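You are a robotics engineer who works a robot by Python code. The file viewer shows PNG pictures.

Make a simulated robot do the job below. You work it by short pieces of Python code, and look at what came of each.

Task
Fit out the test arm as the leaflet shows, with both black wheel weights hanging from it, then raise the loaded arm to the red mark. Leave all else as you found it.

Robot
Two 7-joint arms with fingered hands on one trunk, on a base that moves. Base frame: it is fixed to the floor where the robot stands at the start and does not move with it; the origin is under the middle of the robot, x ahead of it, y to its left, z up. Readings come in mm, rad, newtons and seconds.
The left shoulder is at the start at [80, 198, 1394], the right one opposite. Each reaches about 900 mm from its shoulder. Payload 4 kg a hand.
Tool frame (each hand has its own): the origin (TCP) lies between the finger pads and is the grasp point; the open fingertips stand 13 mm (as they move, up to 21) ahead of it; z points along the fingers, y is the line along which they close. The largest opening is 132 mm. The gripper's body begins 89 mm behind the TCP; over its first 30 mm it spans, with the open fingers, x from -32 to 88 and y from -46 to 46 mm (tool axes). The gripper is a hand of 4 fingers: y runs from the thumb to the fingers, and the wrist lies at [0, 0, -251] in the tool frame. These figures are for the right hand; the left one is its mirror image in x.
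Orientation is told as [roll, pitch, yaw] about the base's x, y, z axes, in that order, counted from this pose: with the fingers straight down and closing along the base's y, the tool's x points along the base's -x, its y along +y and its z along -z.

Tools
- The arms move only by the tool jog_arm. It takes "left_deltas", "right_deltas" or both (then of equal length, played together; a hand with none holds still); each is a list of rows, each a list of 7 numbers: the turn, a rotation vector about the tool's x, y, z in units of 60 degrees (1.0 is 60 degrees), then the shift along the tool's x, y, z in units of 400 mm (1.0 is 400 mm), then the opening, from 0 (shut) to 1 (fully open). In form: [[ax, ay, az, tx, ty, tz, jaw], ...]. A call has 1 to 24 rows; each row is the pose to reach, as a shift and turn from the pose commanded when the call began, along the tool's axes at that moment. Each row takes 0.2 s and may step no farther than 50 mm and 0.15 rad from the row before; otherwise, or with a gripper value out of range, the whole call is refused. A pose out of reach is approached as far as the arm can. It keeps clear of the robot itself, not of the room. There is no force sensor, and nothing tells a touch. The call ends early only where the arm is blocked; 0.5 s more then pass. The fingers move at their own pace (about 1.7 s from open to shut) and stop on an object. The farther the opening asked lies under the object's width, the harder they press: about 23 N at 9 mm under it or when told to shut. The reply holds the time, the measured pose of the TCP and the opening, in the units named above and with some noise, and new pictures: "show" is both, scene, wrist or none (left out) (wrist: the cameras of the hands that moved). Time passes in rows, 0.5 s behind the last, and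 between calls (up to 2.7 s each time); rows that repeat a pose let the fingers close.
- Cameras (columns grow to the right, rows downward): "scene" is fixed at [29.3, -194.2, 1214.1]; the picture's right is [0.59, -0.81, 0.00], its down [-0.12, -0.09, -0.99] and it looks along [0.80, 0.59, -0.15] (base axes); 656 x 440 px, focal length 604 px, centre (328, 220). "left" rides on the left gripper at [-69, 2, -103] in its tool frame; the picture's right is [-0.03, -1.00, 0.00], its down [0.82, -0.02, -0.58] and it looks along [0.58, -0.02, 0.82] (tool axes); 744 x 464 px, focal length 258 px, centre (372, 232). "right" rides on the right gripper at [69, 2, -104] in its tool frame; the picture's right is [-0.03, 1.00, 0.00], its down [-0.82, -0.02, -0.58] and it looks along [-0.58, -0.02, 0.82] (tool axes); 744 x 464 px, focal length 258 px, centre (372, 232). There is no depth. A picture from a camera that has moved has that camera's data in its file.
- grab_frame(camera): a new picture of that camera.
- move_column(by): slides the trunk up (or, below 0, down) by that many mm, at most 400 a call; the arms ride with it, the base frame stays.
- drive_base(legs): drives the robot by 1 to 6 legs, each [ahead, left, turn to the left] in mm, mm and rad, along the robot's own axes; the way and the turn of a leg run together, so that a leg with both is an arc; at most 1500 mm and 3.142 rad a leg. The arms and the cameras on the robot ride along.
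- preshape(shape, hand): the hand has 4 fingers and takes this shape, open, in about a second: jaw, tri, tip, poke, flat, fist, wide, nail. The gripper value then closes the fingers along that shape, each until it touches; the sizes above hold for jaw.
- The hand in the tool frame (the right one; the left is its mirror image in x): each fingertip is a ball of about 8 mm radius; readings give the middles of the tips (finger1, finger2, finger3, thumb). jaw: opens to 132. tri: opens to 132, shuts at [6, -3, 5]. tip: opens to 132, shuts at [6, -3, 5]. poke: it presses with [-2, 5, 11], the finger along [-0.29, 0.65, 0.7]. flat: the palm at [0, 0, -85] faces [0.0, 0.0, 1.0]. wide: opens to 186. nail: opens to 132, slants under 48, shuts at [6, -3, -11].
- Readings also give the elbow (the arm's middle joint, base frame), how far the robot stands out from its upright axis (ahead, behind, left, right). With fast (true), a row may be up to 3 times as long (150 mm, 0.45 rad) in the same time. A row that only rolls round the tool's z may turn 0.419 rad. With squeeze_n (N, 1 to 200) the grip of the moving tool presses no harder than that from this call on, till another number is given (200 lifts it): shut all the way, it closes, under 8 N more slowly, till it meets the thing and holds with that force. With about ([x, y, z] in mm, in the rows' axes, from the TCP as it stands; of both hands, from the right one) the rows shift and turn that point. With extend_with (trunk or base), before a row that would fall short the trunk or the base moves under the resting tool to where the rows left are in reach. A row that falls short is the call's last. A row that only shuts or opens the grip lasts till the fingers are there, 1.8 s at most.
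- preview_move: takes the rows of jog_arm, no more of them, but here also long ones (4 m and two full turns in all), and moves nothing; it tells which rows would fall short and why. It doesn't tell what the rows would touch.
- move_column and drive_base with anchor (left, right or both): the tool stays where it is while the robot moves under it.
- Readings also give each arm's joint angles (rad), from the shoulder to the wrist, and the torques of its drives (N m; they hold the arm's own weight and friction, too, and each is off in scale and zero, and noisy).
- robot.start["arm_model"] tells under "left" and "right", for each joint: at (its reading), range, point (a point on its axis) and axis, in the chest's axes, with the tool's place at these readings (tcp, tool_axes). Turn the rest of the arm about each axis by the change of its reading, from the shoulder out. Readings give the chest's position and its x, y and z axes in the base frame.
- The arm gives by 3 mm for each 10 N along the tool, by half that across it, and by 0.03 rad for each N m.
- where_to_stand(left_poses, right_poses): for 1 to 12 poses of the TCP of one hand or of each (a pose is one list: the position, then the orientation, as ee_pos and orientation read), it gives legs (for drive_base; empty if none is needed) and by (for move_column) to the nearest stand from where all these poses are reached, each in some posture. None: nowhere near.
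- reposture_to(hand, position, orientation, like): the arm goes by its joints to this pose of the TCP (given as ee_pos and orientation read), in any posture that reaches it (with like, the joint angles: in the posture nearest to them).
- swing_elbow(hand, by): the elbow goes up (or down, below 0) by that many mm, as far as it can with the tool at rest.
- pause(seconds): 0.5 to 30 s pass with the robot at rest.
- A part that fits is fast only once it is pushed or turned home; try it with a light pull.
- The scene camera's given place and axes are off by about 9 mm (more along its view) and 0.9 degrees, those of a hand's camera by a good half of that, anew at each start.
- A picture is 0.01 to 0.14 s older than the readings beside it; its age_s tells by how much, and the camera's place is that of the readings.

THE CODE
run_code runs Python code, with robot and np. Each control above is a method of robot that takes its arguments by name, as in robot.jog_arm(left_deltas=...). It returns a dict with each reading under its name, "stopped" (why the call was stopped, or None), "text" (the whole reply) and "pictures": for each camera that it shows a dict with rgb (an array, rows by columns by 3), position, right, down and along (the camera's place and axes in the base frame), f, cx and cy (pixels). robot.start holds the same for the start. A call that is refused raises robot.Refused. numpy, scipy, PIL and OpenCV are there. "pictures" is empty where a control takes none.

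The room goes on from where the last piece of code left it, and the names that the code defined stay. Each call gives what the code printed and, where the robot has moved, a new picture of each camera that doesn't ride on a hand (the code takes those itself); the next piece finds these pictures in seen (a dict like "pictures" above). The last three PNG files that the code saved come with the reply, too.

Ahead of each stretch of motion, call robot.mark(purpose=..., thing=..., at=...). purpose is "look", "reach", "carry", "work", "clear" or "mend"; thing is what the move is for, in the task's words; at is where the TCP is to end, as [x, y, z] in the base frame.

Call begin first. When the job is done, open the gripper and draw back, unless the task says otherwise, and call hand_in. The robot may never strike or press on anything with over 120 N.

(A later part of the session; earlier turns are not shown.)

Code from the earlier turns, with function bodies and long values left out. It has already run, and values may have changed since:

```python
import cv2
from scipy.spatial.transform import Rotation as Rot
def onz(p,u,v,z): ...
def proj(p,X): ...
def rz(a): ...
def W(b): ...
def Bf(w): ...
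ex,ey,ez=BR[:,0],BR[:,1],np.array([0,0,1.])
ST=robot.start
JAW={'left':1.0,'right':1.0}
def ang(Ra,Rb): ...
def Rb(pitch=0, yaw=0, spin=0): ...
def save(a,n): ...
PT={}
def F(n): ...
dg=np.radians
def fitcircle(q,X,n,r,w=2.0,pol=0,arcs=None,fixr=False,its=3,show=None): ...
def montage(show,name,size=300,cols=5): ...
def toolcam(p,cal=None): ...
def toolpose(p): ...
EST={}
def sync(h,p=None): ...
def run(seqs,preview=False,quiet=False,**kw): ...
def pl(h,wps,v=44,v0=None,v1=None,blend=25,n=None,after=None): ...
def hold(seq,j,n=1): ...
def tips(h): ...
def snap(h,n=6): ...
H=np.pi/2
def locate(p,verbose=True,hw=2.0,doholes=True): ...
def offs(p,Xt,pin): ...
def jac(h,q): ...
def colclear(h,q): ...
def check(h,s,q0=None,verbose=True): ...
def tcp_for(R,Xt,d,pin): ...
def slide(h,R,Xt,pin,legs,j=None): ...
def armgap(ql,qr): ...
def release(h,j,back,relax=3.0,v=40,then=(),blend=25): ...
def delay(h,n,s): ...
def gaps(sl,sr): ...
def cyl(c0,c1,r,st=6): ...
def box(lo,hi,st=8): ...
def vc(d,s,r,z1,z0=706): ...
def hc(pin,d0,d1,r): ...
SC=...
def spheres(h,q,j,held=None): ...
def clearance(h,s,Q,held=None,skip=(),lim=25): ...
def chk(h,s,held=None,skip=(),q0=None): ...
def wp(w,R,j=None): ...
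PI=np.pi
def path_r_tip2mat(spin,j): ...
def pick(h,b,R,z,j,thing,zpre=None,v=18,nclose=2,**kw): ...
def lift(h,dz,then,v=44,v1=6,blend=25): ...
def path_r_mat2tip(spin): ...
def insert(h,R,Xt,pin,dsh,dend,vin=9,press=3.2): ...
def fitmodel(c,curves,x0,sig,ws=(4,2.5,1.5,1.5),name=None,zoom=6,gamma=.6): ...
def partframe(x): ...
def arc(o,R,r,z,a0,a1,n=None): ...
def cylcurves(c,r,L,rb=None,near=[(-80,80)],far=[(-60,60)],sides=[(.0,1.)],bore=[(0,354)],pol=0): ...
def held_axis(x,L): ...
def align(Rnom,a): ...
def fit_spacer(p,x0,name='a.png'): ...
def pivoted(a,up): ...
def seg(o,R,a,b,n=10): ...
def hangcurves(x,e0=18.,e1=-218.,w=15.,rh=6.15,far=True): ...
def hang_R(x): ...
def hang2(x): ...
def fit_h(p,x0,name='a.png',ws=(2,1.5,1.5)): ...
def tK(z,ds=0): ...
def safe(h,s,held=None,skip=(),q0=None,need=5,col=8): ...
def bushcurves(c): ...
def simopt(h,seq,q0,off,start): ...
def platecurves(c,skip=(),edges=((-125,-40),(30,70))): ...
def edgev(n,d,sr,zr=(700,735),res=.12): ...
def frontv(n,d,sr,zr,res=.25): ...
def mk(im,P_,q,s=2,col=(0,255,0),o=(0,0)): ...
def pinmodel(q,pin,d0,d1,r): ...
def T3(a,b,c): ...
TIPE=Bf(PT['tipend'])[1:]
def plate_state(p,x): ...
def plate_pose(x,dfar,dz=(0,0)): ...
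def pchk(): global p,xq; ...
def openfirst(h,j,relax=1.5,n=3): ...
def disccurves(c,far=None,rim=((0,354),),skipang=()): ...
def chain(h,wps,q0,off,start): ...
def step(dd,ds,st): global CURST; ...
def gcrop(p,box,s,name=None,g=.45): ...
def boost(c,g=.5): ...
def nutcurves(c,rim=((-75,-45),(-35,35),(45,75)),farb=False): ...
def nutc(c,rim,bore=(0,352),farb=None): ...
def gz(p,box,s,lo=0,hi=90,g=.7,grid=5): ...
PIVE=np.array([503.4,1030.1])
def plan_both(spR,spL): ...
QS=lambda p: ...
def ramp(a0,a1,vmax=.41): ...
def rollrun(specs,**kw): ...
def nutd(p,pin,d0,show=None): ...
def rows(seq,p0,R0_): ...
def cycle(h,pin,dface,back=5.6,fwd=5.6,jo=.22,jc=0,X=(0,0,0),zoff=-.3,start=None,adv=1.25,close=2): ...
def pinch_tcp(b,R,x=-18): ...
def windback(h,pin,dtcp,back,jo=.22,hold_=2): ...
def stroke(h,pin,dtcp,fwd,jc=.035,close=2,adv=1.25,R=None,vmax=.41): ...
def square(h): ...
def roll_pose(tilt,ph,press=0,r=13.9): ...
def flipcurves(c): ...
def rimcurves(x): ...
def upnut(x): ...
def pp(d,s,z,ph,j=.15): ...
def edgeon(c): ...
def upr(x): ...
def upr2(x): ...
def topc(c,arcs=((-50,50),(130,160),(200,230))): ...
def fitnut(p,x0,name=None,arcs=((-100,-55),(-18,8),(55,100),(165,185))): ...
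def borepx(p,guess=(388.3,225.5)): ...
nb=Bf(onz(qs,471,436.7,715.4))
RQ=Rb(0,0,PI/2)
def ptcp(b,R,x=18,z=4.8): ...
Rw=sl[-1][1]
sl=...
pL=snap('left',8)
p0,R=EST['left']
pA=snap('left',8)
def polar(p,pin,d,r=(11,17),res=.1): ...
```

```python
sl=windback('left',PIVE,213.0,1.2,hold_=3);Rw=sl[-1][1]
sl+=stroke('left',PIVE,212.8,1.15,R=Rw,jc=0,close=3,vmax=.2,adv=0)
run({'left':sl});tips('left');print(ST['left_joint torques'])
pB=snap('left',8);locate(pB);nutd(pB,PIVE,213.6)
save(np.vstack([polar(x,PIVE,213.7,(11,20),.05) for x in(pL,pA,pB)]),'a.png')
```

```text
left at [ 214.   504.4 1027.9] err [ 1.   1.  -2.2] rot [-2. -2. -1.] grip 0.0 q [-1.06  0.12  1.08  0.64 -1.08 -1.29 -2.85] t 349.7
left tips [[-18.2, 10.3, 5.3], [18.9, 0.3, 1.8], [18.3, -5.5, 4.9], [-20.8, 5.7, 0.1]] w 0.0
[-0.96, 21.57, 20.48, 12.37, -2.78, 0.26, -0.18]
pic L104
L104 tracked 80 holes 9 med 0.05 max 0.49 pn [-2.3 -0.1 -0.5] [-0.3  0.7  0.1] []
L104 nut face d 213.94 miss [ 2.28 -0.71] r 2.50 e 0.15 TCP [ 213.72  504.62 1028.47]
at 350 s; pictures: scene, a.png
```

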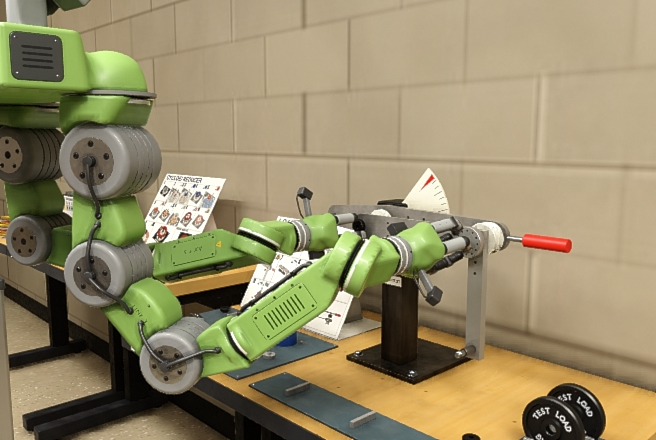

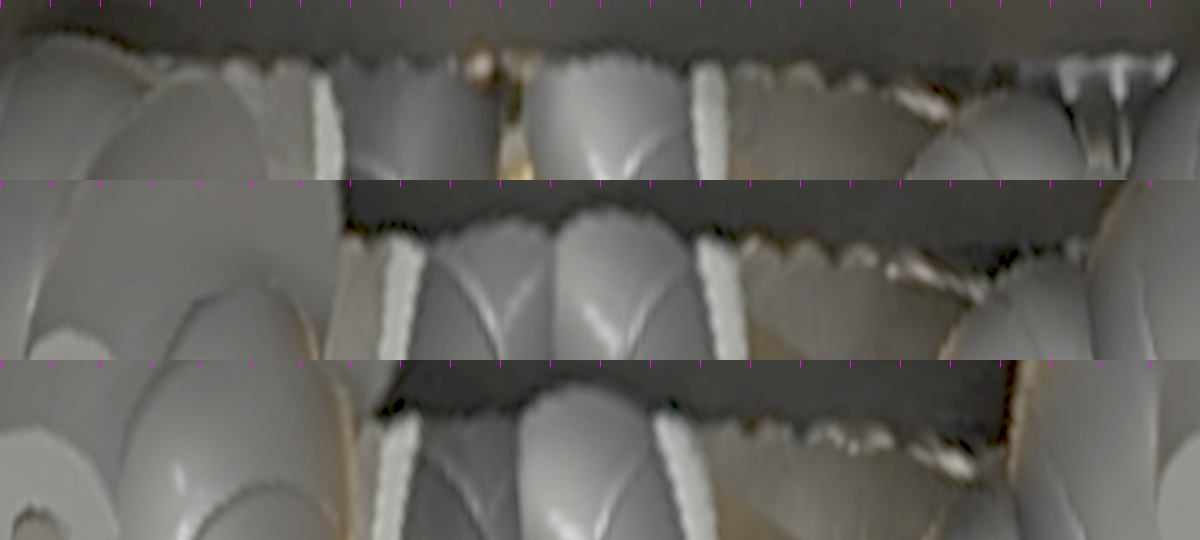

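```python
p0,R=EST['left']
run({'left':[(p0,R@rz(.05),0),(p0,R@rz(.105),0)]});tips('left');print(ST['left_joint torques'])
pC=snap('left',8);locate(pC)
save(np.vstack([cv2.resize(polar(x,PIVE,213.7,(11,20),.05)[:,600:1050],None,fx=3,fy=1.5,interpolation=cv2.INTER_CUBIC) for x in(pA,pB,pC)]),'a.png')
print(np.degrees(Rot.from_matrix(toolpose(pB)[1].T@toolpose(pC)[1]).as_rotvec()).round(2))
save(np.hstack([gcrop(x,(330,170,430,270),7,None,.5) for x in(pB,pC)]),'b.png')
```

```text
left at [ 213.4  503.7 1028.8] err [ 0.4  0.3 -1.3] rot [-0. -1.  1.] grip 0.0 q [-1.06  0.12  1.1   0.62 -1.08 -1.3  -2.94] t 350.4
left tips [[-18.4, 9.9, 4.9], [18.9, 0.3, 1.8], [18.3, -5.5, 4.9], [-21.6, 5.5, 0.1]] w 0.0
[-1.04, 22.21, 20.25, 11.74, -2.5, 0.23, -0.13]
pic L105
L105 tracked 97 holes 11 med 0.05 max 1.28 pn [-0.7 -1.2 -1.2] [ 0.5  1.  -0.9] ['lf68', 'lg28', 'bp2']
[-0.15 -0.01  6.15]
at 350 s; pictures: scene, a.png, b.png
```

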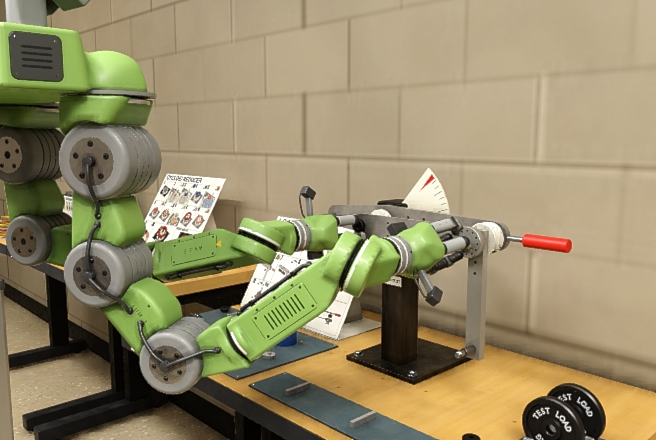

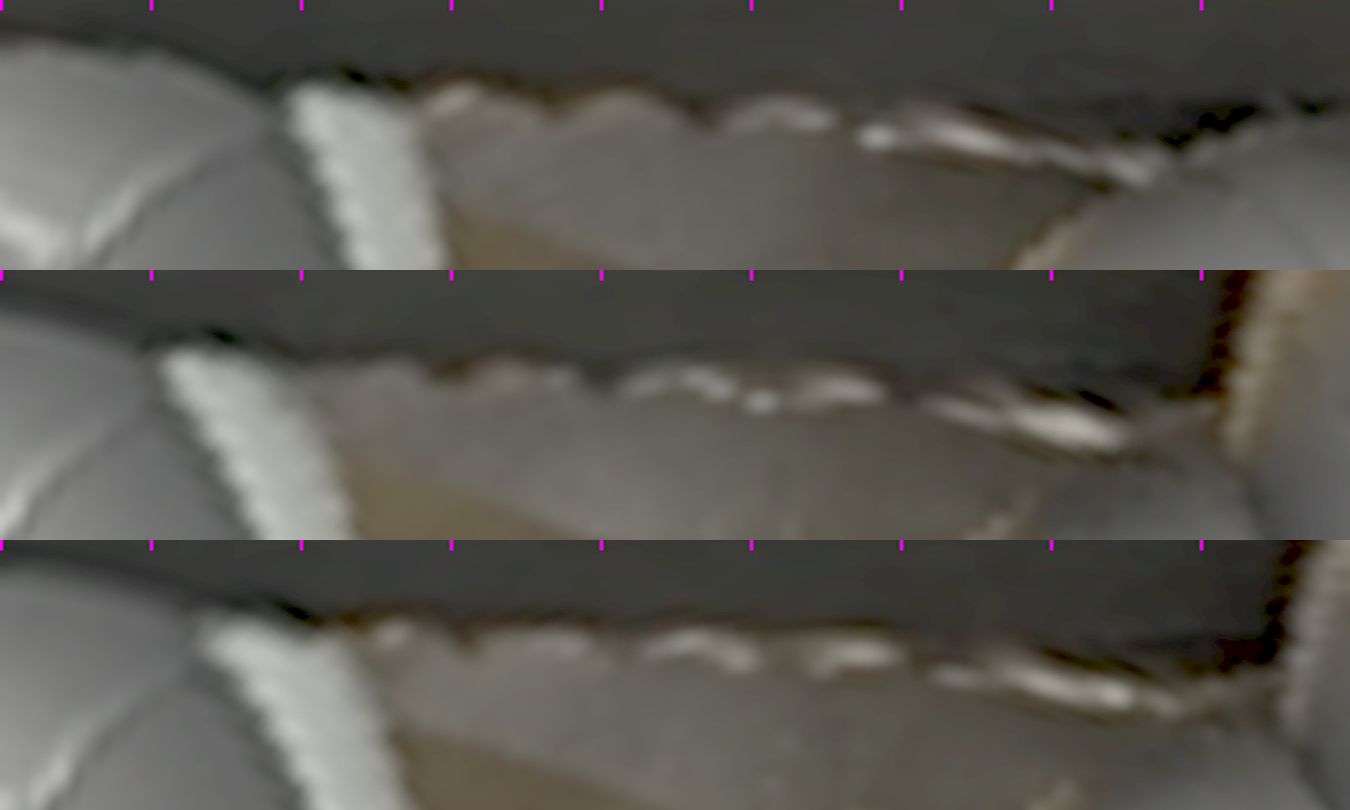

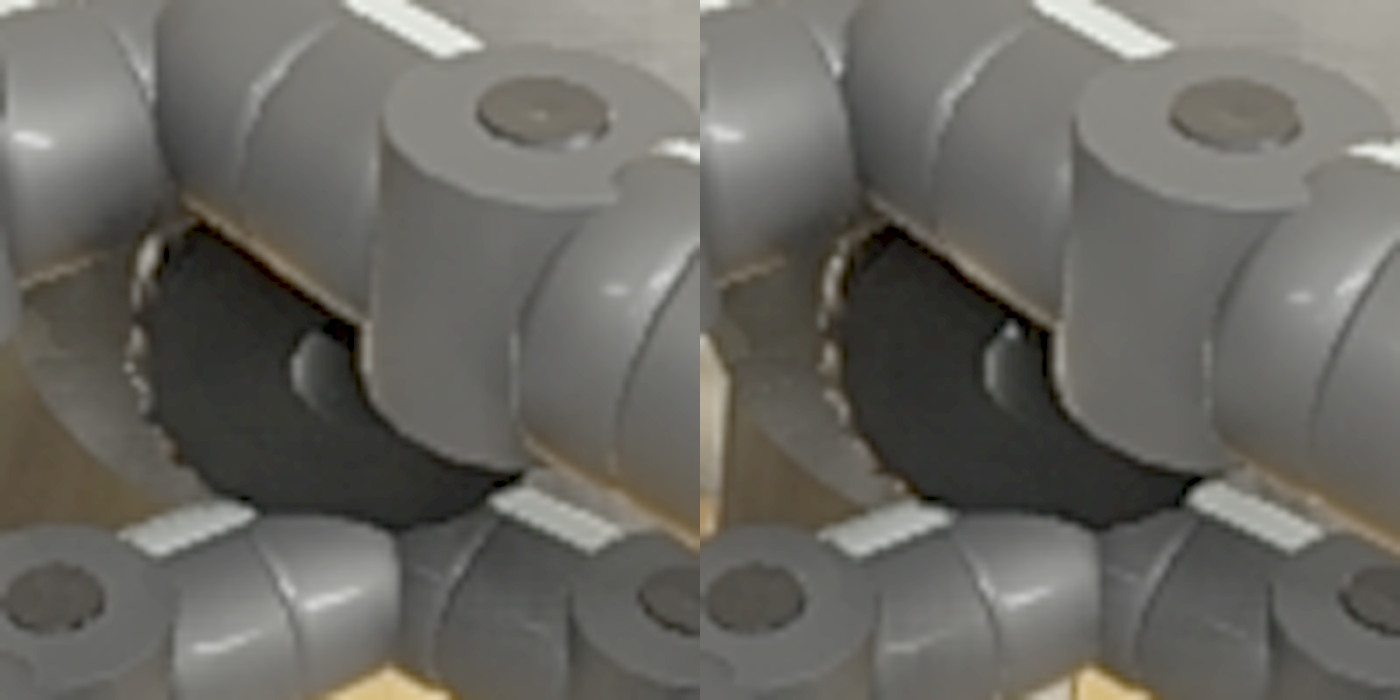

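```python
SC['nutP']=hc(PIVE,213.5,228,15);SC['ndrop']=vc(159,182,15,715.4,700)
p0,Rc=EST['left'];spn=6.1
RBL=Rb(0,0,3*PI/2)
print('spin now',[round(a,2) for a in np.arange(5.5,6.6,.02) if ang(Rb(H,0,a),Rc)<.015])
sl=pl('left',[(p0-ex*42,Rc,.3),wp((-5,640,1050),Rb(dg(50),0,5.6),.5),wp((200,760,1040),Rb(dg(6),0,4.85),.62),(W([245.5,777,775]),RBL,.65)],v=44,v0=9,v1=7,after=openfirst('left',.28,relax=0))
Q=chk('left',sl[4:]);print([round(colclear('left',q)) for q in Q])
sr=pl('right',[(W([150,235,1010]),Rb(dg(82),0,-.5),.2),(W([140,190,860]),Rb(dg(35),0,.8),.3),(ptcp([nb[0]-3,nb[1],752],RQ),Rb(dg(2),0,PI/2-.03),.33),(ptcp([nb[0],nb[1],738],RQ),RQ,.33)],v=44,v0=12,v1=6)
chk('right',sr);gaps(sl,sr)
```

```text
spin now [np.float64(6.16)]
left check: column 81.0 end q [-0.29  0.39  1.06  0.2   0.68 -2.03 -2.16] margins [0.74 0.8  0.22 0.16 1.82 0.84 0.07] miss 0.0 min|q6| 1.37
  near: {'nutP': (20, 'finger', 2), 'tailPin': (24, 'wrist', 14)} of 19
[116, 113, 111, 110, 108, 107, 106, 105, 109, 102, 93, 85, 81, 81, 87, 99, 118, 132, 136]
right check: column 62.0 end q [ 0.7   0.67  0.51  0.45  0.65 -1.99 -0.06] margins [0.85 0.97 0.72 0.41 1.33 0.78 0.3 ] miss 0.0 min|q6| 1.31
  near: {'tipPin': (19, 'finger', 0), 'discOn': (23, 'finger', 0), 'weights': (16, 'finger', 23), 'ndrop': (19, 'finger', 23), 'hangerOn': (21, 'cam', 23), 'bench': (24, 'finger', 23)} of 24
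left check: column 81.0 end q [-0.29  0.39  1.06  0.2   0.68 -2.02 -2.16] margins [0.74 0.8  0.22 0.16 1.79 0.84 0.06] miss 0.0 min|q6| 1.29
right check: column 62.0 end q [ 0.7   0.67  0.51  0.45  0.65 -1.99 -0.06] margins [0.85 0.97 0.72 0.41 1.33 0.78 0.3 ] miss 0.0 min|q6| 1.31
gaps [192, 193, 193, 188, 173, 172, 181, 194, 209, 226, 246, 266, 281, 296, 313, 328, 343, 359, 373, 387, 394, 393, 393, 393]
at 350 s; pictures: none, as the robot has not moved
```

```python
robot.mark(purpose='clear',thing='black nut on the pivot pin',at=(p0-ex*42).tolist())
run({'left':sl[:3]},quiet=True);tips('left')
robot.mark(purpose='mend',thing='dropped black nut (left hand goes for a blue counterweight)',at=ptcp([nb[0],nb[1],710.5],RQ).tolist())
assert min(abs(np.array(ST['left_fingertips'])[:,1]))>17
assert gaps(sl[3:],sr)>150
run({'left':sl[3:],'right':sr},squeeze_n=200)
pL=snap('left',6);locate(pL,doholes=False)
p=snap('right',8);locate(p,doholes=False);q=F(p['name'])
gcrop(p,(0,0,744,464),1.6,'b.png',.8);gcrop(pL,(0,0,744,464),1.6,'a.png',.8);print(proj(q,W(nb)))
```

```text
left tips [[-18.0, 26.0, 4.6], [18.0, 27.5, 4.5], [17.6, -27.1, 4.5], [-18.0, -26.5, 5.4]] w 37.3
left check: column 81.0 end q [-0.28  0.39  1.06  0.2   0.68 -2.03 -2.16] margins [0.75 0.8  0.22 0.16 1.8  0.83 0.05] miss 0.0 min|q6| 1.31
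right check: column 61.0 end q [ 0.7   0.67  0.51  0.45  0.66 -1.99 -0.06] margins [0.85 0.97 0.71 0.41 1.33 0.77 0.31] miss 0.0 min|q6| 1.31
gaps [187, 172, 172, 182, 194, 209, 226, 245, 265, 279, 294, 308, 323, 338, 353, 366, 378, 387, 393, 393, 393, 393, 393, 393]
left at [246.7 779.2 775.6] err [1.2 2.2 0.6] rot [ 7. -3. -1.] grip 84.1 q [-0.29  0.37  1.07  0.24  0.69 -2.06 -2.14] t 357.0
right at [159.6 164.2 742.3] err [ 0.9  0.2 -0.5] rot [ 0. -0.  0.] grip 40.8 q [ 0.7   0.65  0.56  0.41  0.65 -1.99 -0.07] t 357.0
pic L106
L106 tracked 8 holes 0 med 0.16 max 0.40 pn [-0.6 -0.2  0. ] [ 0.2 -0.4  0.3] []
pic R107
R107 tracked 1 holes 0 med 0.05 max 0.05 pn [-0.  -0.2  0.1] [0.2 0.1 0.2] []
[380.315 167.259]
at 357 s; pictures: scene, b.png, a.png
```

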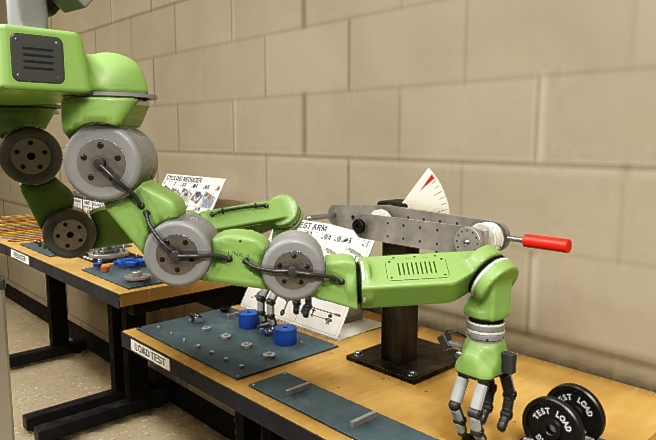

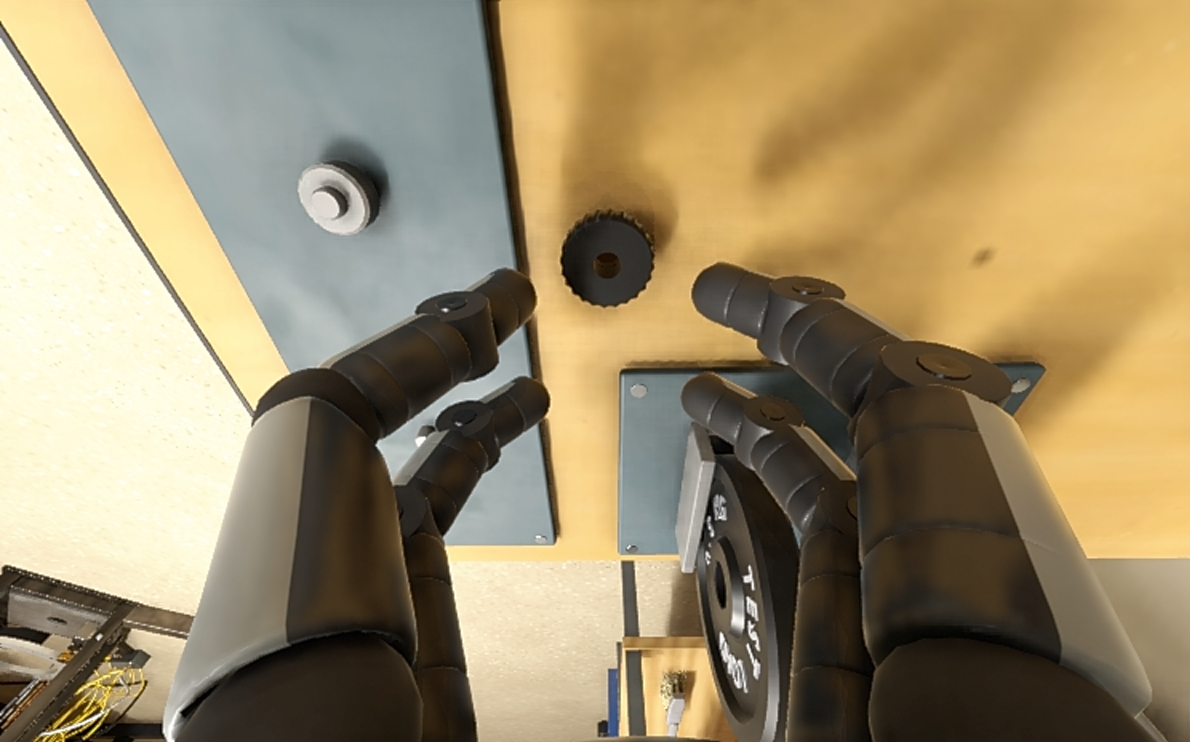

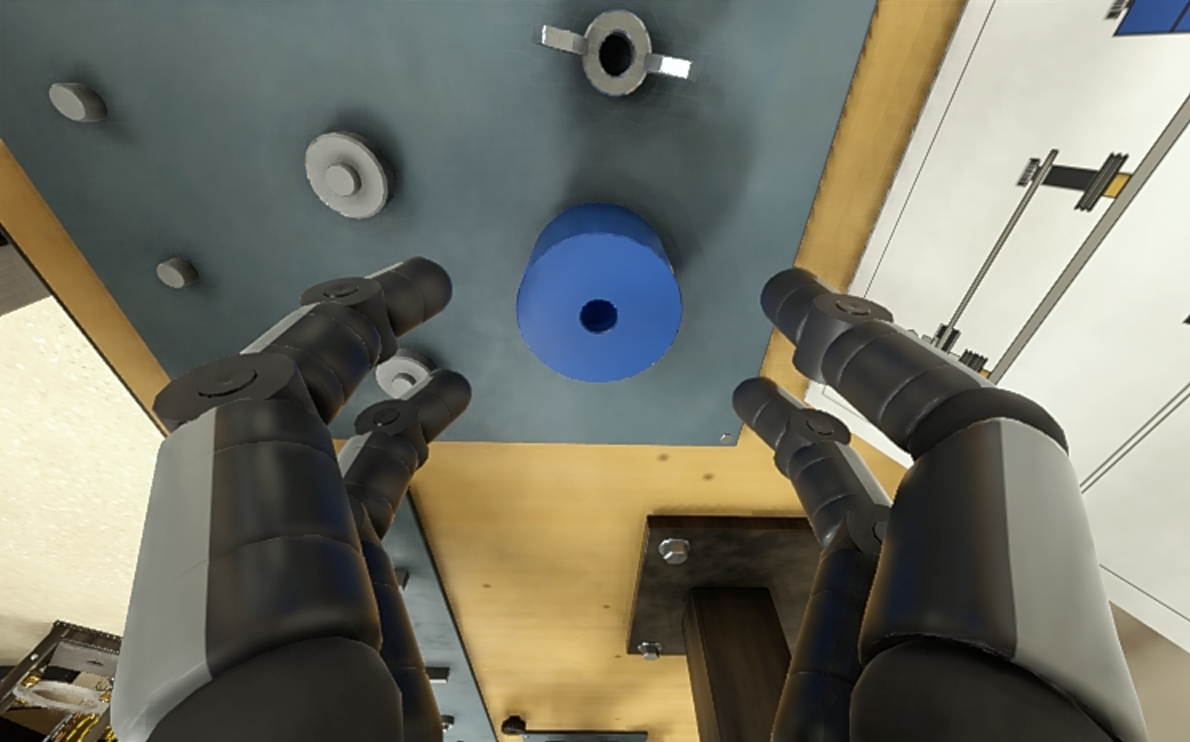

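```python
sh=[];qb=boost(q,.6)
Y,rr,e=fitcircle(qb,onz(q,607/1.6-.3,265/1.6-.3,715.3),ez,4.3,w=2.5,pol=0,show=sh);print(Bf(Y),rr,e);bn=Bf(Y)
Y2,rr,e=fitcircle(qb,Y,ez,14.6,w=2,pol=0,show=sh);print(Bf(Y2),rr,e)
qL=F(pL['name'])
Yb,rr,e=fitcircle(qL,W([245.5,777,746]),ez,6.6,w=2.5,pol=0,show=sh);print(Bf(Yb),rr,e);bb=Bf(Yb)
Y3,rr,e=fitcircle(qL,Yb,ez,29.6,w=2,pol=0,show=sh);print(Bf(Y3),rr,e)
montage(sh,'a.png')
print([(k,Bf(PT[k]).round(1),(proj(q,PT[k])).round(1)) for k in('spA','wFL','wFR','m1BR')])
```

```text
[158.134 182.769 715.3  ] 4.265837597009342 0.04997506233798532
[158.152 183.593 715.3  ] 14.837410278118075 0.14721223155013918
[245.242 776.794 746.   ] 6.660578607337121 0.09474448857198005
[245.243 776.947 746.   ] 28.72794829501049 0.17955862224470398
[('spA', array([288.9, 177.2, 700.4]), array([613.7, 160.3])), ('wFL', array([171.2, 124.9, 704.8]), array([399.2, 243.3])), ('wFR', array([170.6,  10.7, 703.6]), array([394.1, 340.8])), ('m1BR', array([120.1,  21.4, 705.2]), array([338.4, 335.9]))]
at 357 s; pictures: a.png
```

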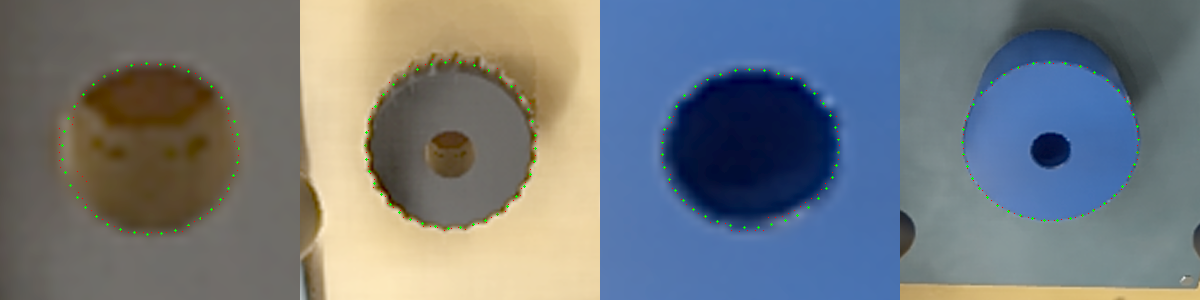

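```python
sync('right',p);sync('left',pL)
sr=pl('right',[(ptcp([bn[0],bn[1],724],RQ),RQ,.3),(ptcp([bn[0],bn[1],711.2],RQ),RQ,.29)],v=11,v1=3,blend=4);sr=hold(sr,.24);sr=hold(sr,.16,4)
sl=pl('left',[(W([bb[0],bb[1],755]),RBL,.55),(W([bb[0],bb[1],732]),RBL,.52)],v=14,v1=4,blend=4);sl=hold(sl,.52);sl=hold(sl,0,3)
robot.mark(purpose='reach',thing='black nut for the tip pin and a blue counterweight',at=sr[-1][0].tolist())
run({'left':sl,'right':sr});tips('right');tips('left')
p=snap('right',8);pL=snap('left',6)
c=boost(toolcam(p),.6);Z=np.array([0,0,1.])
Yt,rr,e=fitcircle(c,np.array([18,0,.8]),Z,4.3,w=3,pol=0);print('bore in tool',Yt.round(2),rr,e)
gcrop(p,(300,120,470,280),6,'b.png',.6);gcrop(pL,(250,110,510,330),4,'a.png',.7);
```

```text
sync right [ 1.1  0.2 -0.7] [ 1.5 -0.3  0.9]
sync left [1.5 1.7 1.2] [ 6.8 -2.8 -1.4]
left at [244.9 777.8 732. ] err [-0.3  1.   0. ] rot [-4.  0. -3.] grip 42.1 q [-0.29  0.36  0.96  0.27  0.64 -1.94 -2.2 ] t 362.0
right at [157.9 164.3 715.4] err [-0.3 -0.5 -0.6] rot [ 1. -1.  1.] grip 22.2 q [ 0.7   0.66  0.5   0.42  0.61 -1.91 -0.11] t 362.0
right tips [[18.6, 19.7, 5.5], [-18.0, 10.2, 2.9], [-18.8, -10.4, 3.8], [18.0, -20.8, 5.5]] w 22.2
left tips [[-17.9, 28.8, 4.5], [18.1, 27.3, 3.3], [17.8, -28.2, 5.0], [-19.4, -27.5, 3.2]] w 42.1
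pic R108
pic L109
bore in tool [17.39 -0.28  0.8 ] 4.336959016126817 0.08262374019505714
at 362 s; pictures: scene, b.png, a.png
```

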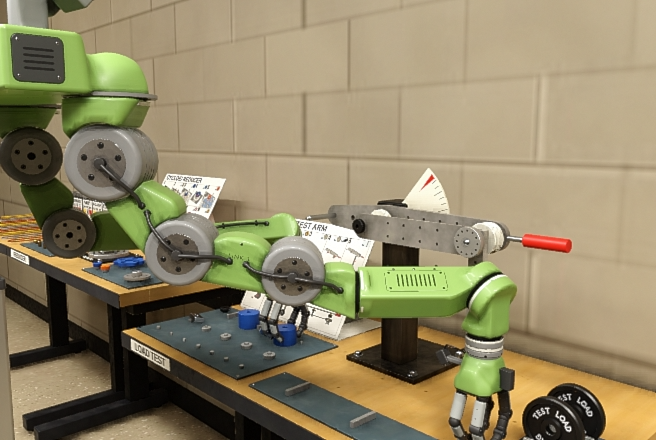

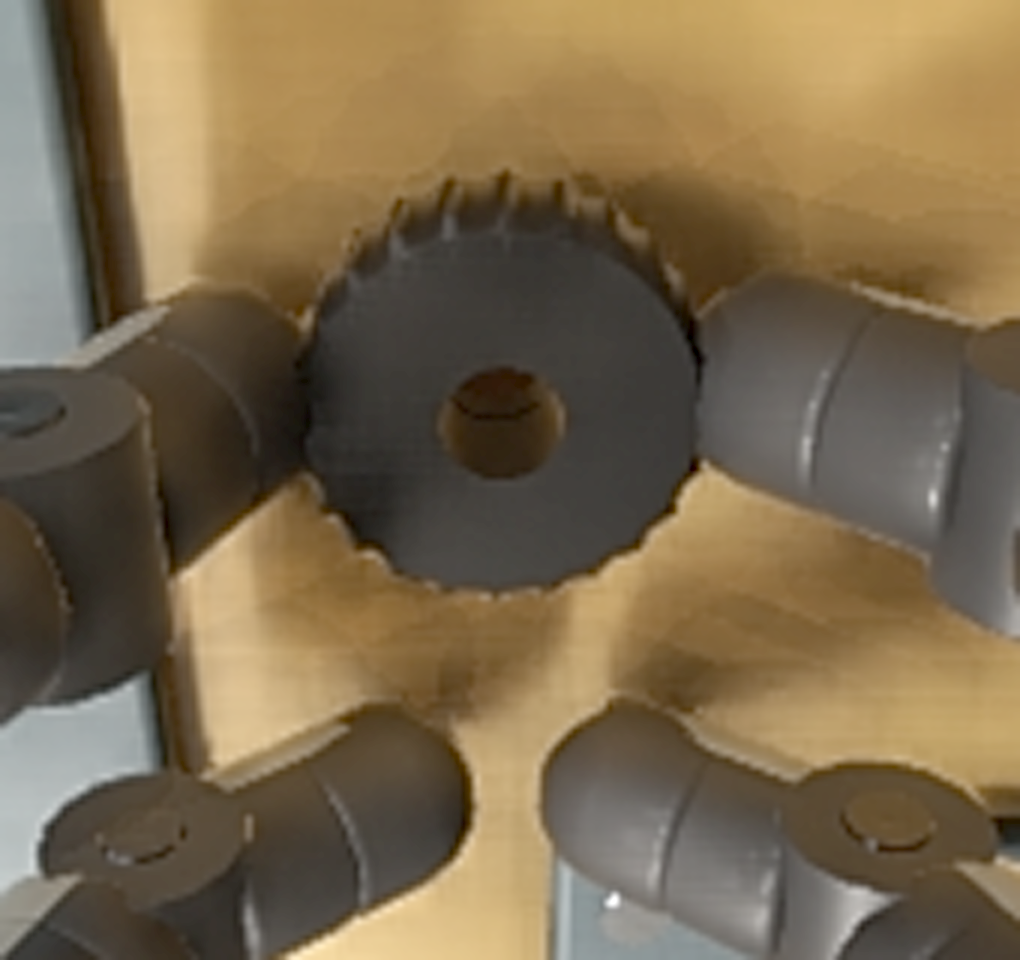

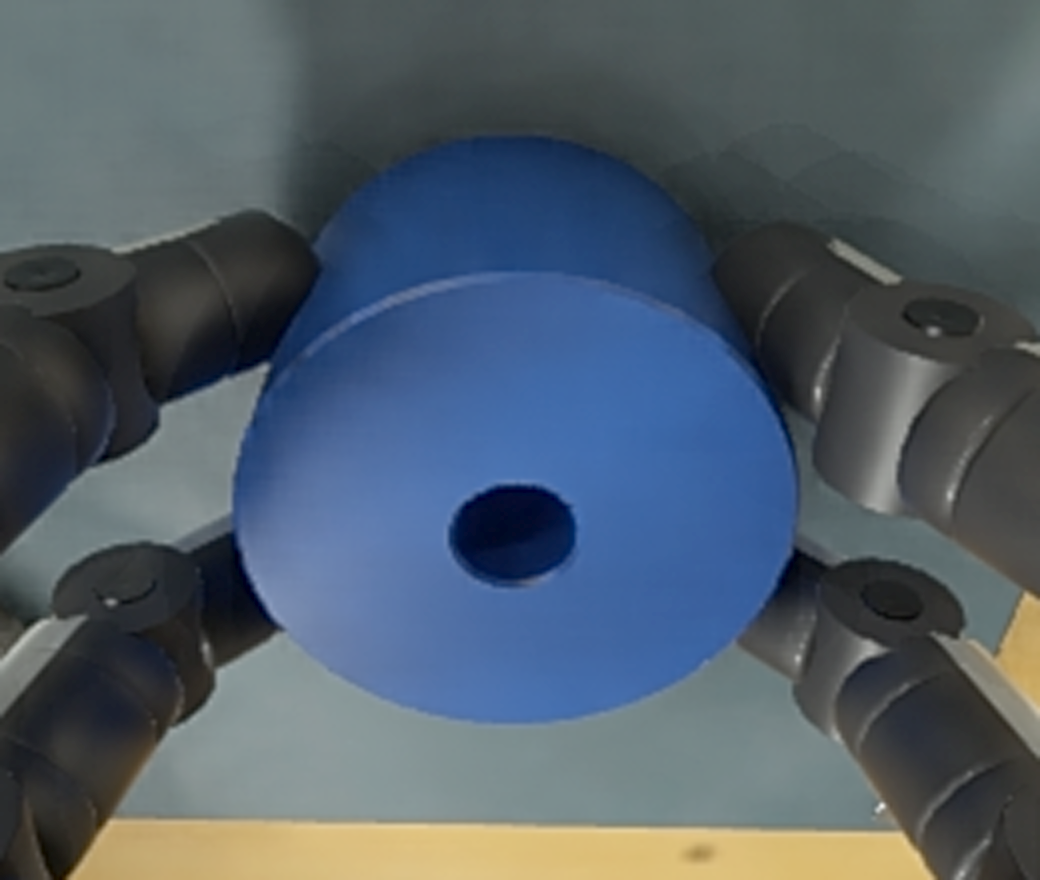

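```python
SC.pop('ndrop',None);SC.pop('blue2',None)
XN=np.array([17.4,-.3,0.]);RR=Rb(H,0,-.7)
sr=lift('right',12,[(W([157,168,770]),Rb(dg(4),0,PI/2-.1),.16),(W([158,205,880]),Rb(dg(45),0,.45),.16),(tcp_for(RR,XN,170,TIPE+[-4,-14]),Rb(dg(86),0,-.6),.16),(tcp_for(RR,XN,185,TIPE),RR,.16)],v=40,v1=6)
sr=[(a,b,.16) for a,b,_ in sr];print(len(sr))
safe('right',sr,held=[(17.4,0,8,9)],skip=('bench',));assert gaps([(*EST['left'],0)],sr)>=150
robot.mark(purpose='carry',thing='black nut for the tip pin',at=tcp_for(RR,XN,197,TIPE).tolist())
run({'right':sr});tips('right')
p=snap('right',8);locate(p)
c=boost(toolcam(p),.6)
Yt,rr,e=fitcircle(c,np.array([17.4,-.3,.8]),Z,4.3,w=3,pol=0);print('bore in tool',Yt.round(2),rr,e)
gcrop(p,(300,120,470,280),6,'b.png',.6);
```

```text
27
right check: column 58.0 end q [ 0.93 -0.13  0.67  1.7   1.51 -1.29 -2.71] margins [0.91 0.95 0.68 0.38 1.36 0.78 0.3 ] miss 0.0 min|q6| 1.29
  near: {'weights': (15, 'finger', 0), 'hangerOn': (17, 'cam', 0), 'wmat': (16, 'finger', 0), 'bench': (-3, 'held', 0), 'tipPin': (9, 'held', 26), 'discOn': (16, 'held', 26)} of 27
left check: column 134.0 end q [-0.29  0.38  0.95  0.27  0.63 -1.94 -2.2 ] margins [1.58 1.53 0.71 0.23 2.23 0.92 0.8 ] miss 0.0 min|q6| 1.94
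right check: column 58.0 end q [ 0.93 -0.13  0.67  1.7   1.51 -1.29 -2.71] margins [0.91 0.95 0.68 0.38 1.36 0.78 0.3 ] miss 0.0 min|q6| 1.29
gaps [393, 393, 393, 393, 393, 393, 391, 388, 385, 382, 379, 377, 375, 373, 370, 366, 363, 361, 360, 359, 358, 359, 360, 361, 364, 366, 366]
right at [ 183.4  254.8 1042.5] err [-1.6 -0.2 -0.8] rot [-0.  3. -0.] grip 22.4 q [ 0.93 -0.14  0.69  1.69  1.51 -1.3  -2.71] t 368.4
right tips [[18.3, 20.4, 5.6], [-18.6, 11.7, 3.7], [-17.9, -11.6, 3.4], [18.1, -21.5, 4.6]] w 22.4
pic R110
R110 tracked 47 holes 2 med 0.14 max 0.83 pn [ 1.1 -0.3 -0.2] [0.2 0.  0.3] ['dm2']
bore in tool [17.73 -0.15  0.8 ] 4.282096923132613 0.039912273372751716
at 368 s; pictures: scene, b.png
```

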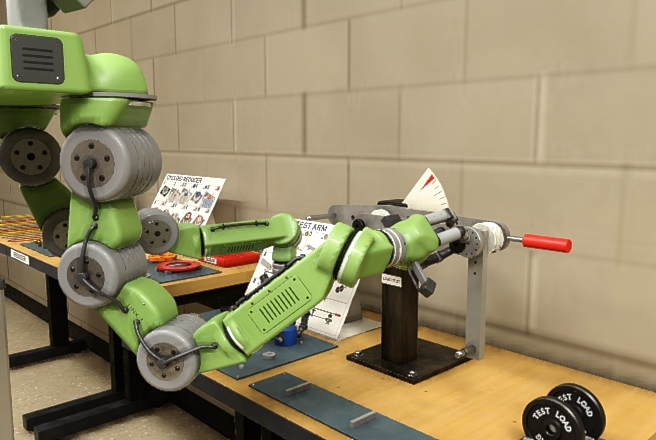

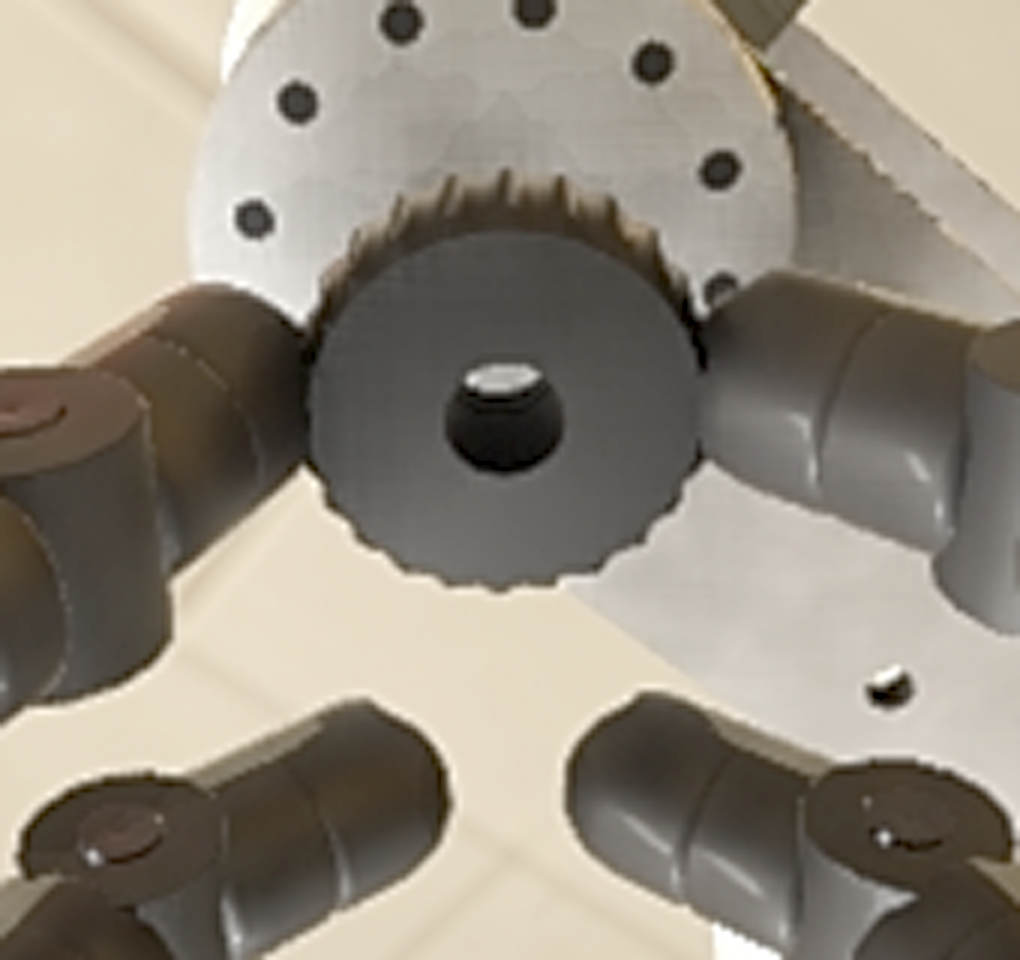

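```python
import inspect
h='right';p=R110
XN=[17.7,-.15,0]
offs(p,XN,TIPE);sync(h,p)
R=square(h)
print(Bf(EST[h][0]), JAW[h])
robot.mark(purpose='carry',thing='black nut onto the tip thread',at=[float(x) for x in tcp_for(R,XN,200.3,TIPE)])
s=slide(h,R,XN,TIPE,[(191,6,4,4),(200.3,3,3,2)],j=.16)
run({h:s})
p=snap(h,4);locate(p);offs(p,XN,TIPE)
from PIL import Image
Image.fromarray(boost(F(p['name']))['rgb'].astype(np.uint8)).save('a.png')
```

```text
part at [ 183.83  242.83 1029.18] off pin (s,z) [-0.7  -0.97] axis [ 1.    -0.001 -0.003]
sync right [-1.1 -0.6 -0.6] [ 1.1  2.6 -0.5]
[ 183.874  254.332 1042.63 ] 0.16
right at [ 198.9  255.7 1044.3] err [-1.4  0.6  0.7] rot [-5. -1. -2.] grip 21.5 q [ 0.9  -0.11  0.68  1.66  1.48 -1.25 -2.72] t 370.1
pic R111
R111 tracked 43 holes 1 med 0.10 max 0.70 pn [-0.8  0.7  0.3] [-0.2  0.5 -0.7] []
part at [ 199.    243.94 1030.97] off pin (s,z) [0.4  0.83] axis [ 1.    -0.002  0.001]
at 370 s; pictures: scene, a.png
```

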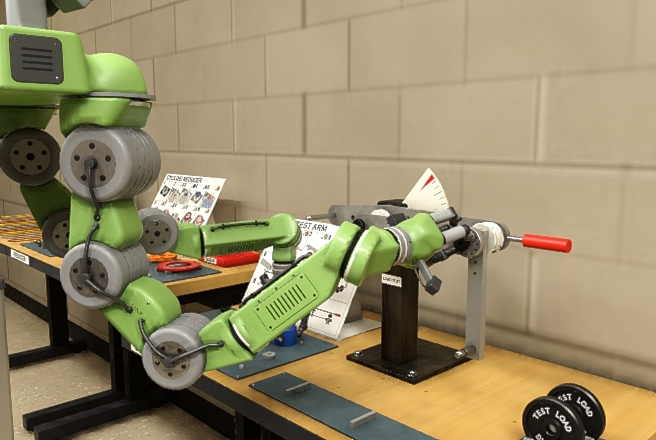

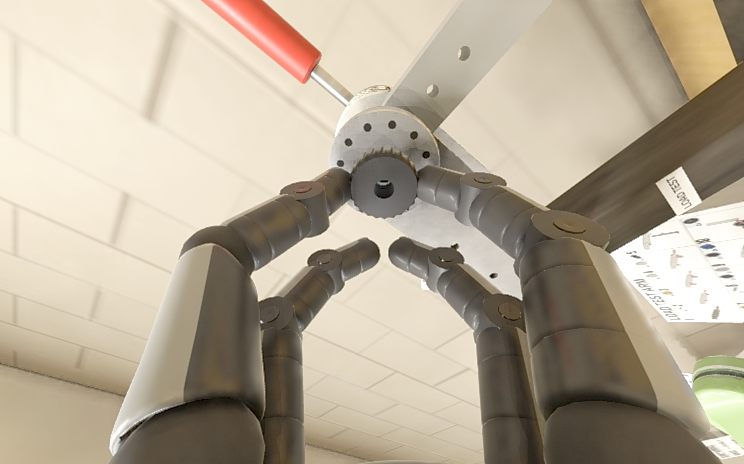

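```python
sh=[]
nutd(R111,TIPE,199.5,sh)
nutd(R110,TIPE,184.5)
```

```text
R111 nut face d 198.43 miss [-0.2   0.19] r 4.16 e 0.07 TCP [ 199.    255.5  1044.37]
R110 nut face d 187.20 miss [ 0.11 -0.1 ] r 4.37 e 0.05 TCP [ 183.87  254.3  1042.71]
at 370 s; pictures: none, as the robot has not moved
```

```python
R=EST[h][1]
s=[(tcp_for(R@rz(a),XN,200.3+.3+1.25*a/(2*PI),TIPE),R@rz(a),.16) for a in ramp(0,5.5,.33)]
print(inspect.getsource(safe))
print(safe(h,s))
run({h:s},preview=True)
```

```text
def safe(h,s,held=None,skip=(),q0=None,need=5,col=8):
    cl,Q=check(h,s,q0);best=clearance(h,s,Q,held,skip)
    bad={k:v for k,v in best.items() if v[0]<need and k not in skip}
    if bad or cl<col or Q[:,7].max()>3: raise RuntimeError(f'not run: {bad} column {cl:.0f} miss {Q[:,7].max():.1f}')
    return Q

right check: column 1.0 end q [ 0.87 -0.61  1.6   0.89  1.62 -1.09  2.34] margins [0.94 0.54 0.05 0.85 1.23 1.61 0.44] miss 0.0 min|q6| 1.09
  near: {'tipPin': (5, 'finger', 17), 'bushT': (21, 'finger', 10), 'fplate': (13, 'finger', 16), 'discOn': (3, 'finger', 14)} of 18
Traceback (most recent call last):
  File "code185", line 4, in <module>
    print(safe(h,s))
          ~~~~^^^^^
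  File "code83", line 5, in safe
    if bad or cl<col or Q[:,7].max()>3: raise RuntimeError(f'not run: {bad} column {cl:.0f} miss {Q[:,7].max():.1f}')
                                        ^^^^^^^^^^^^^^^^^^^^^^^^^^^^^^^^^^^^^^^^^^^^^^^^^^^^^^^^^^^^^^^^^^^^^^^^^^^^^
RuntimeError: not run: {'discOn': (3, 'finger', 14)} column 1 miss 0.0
at 370 s; pictures: none, as the robot has not moved
```

```python
cl,Q=check(h,s,None);print(Q.round(2))
r=run({h:s},preview=True);print(r['text'][:600])
```

```text
right check: column 1.0 end q [ 0.87 -0.61  1.6   0.89  1.62 -1.09  2.34] margins [0.94 0.54 0.05 0.85 1.23 1.61 0.44] miss 0.0 min|q6| 1.09
[[ 0.89 -0.1   0.71  1.62  1.47 -1.25 -2.56  0.  ]
 [ 0.9  -0.12  0.76  1.57  1.49 -1.25 -2.25  0.  ]
 [ 0.91 -0.13  0.81  1.52  1.5  -1.25 -1.95  0.  ]
 [ 0.92 -0.14  0.85  1.46  1.52 -1.25 -1.65  0.  ]
 [ 0.92 -0.16  0.9   1.41  1.54 -1.24 -1.36  0.  ]
 [ 0.93 -0.18  0.95  1.35  1.55 -1.23 -1.08  0.  ]
 [ 0.93 -0.21  0.99  1.3   1.57 -1.22 -0.8   0.  ]
 [ 0.93 -0.24  1.04  1.25  1.58 -1.21 -0.51  0.  ]
 [ 0.93 -0.28  1.1   1.2   1.6  -1.19 -0.23  0.  ]
 [ 0.92 -0.32  1.15  1.16  1.61 -1.18  0.06  0.  ]
 [ 0.92 -0.37  1.22  1.11  1.61 -1.16  0.34  0.  ]
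 [ 0.91 -0.42  1.29  1.07  1.62 -1.14  0.63  0.  ]
 [ 0.9  -0.47  1.36  1.02  1.62 -1.12  0.93  0.  ]
 [ 0.89 -0.52  1.43  0.98  1.63 -1.11  1.23  0.  ]
 [ 0.88 -0.56  1.49  0.95  1.63 -1.1   1.54  0.  ]
 [ 0.88 -0.59  1.55  0.92  1.63 -1.09  1.85  0.  ]
 [ 0.87 -0.61  1.59  0.9   1.63 -1.09  2.18  0.  ]
 [ 0.87 -0.61  1.6   0.89  1.62 -1.09  2.34  0.  ]]
18 rows: every row is in reach
every row is in reach
right fingertips at the last pose, as now bent (base frame): [[996.0, 231.0, 1011.0], [1000.0, 266.0, 1024.0], [1000.0, 264.0, 1044.0], [996.0, 227.0, 1051.0]]
at 370 s; pictures: scene
```

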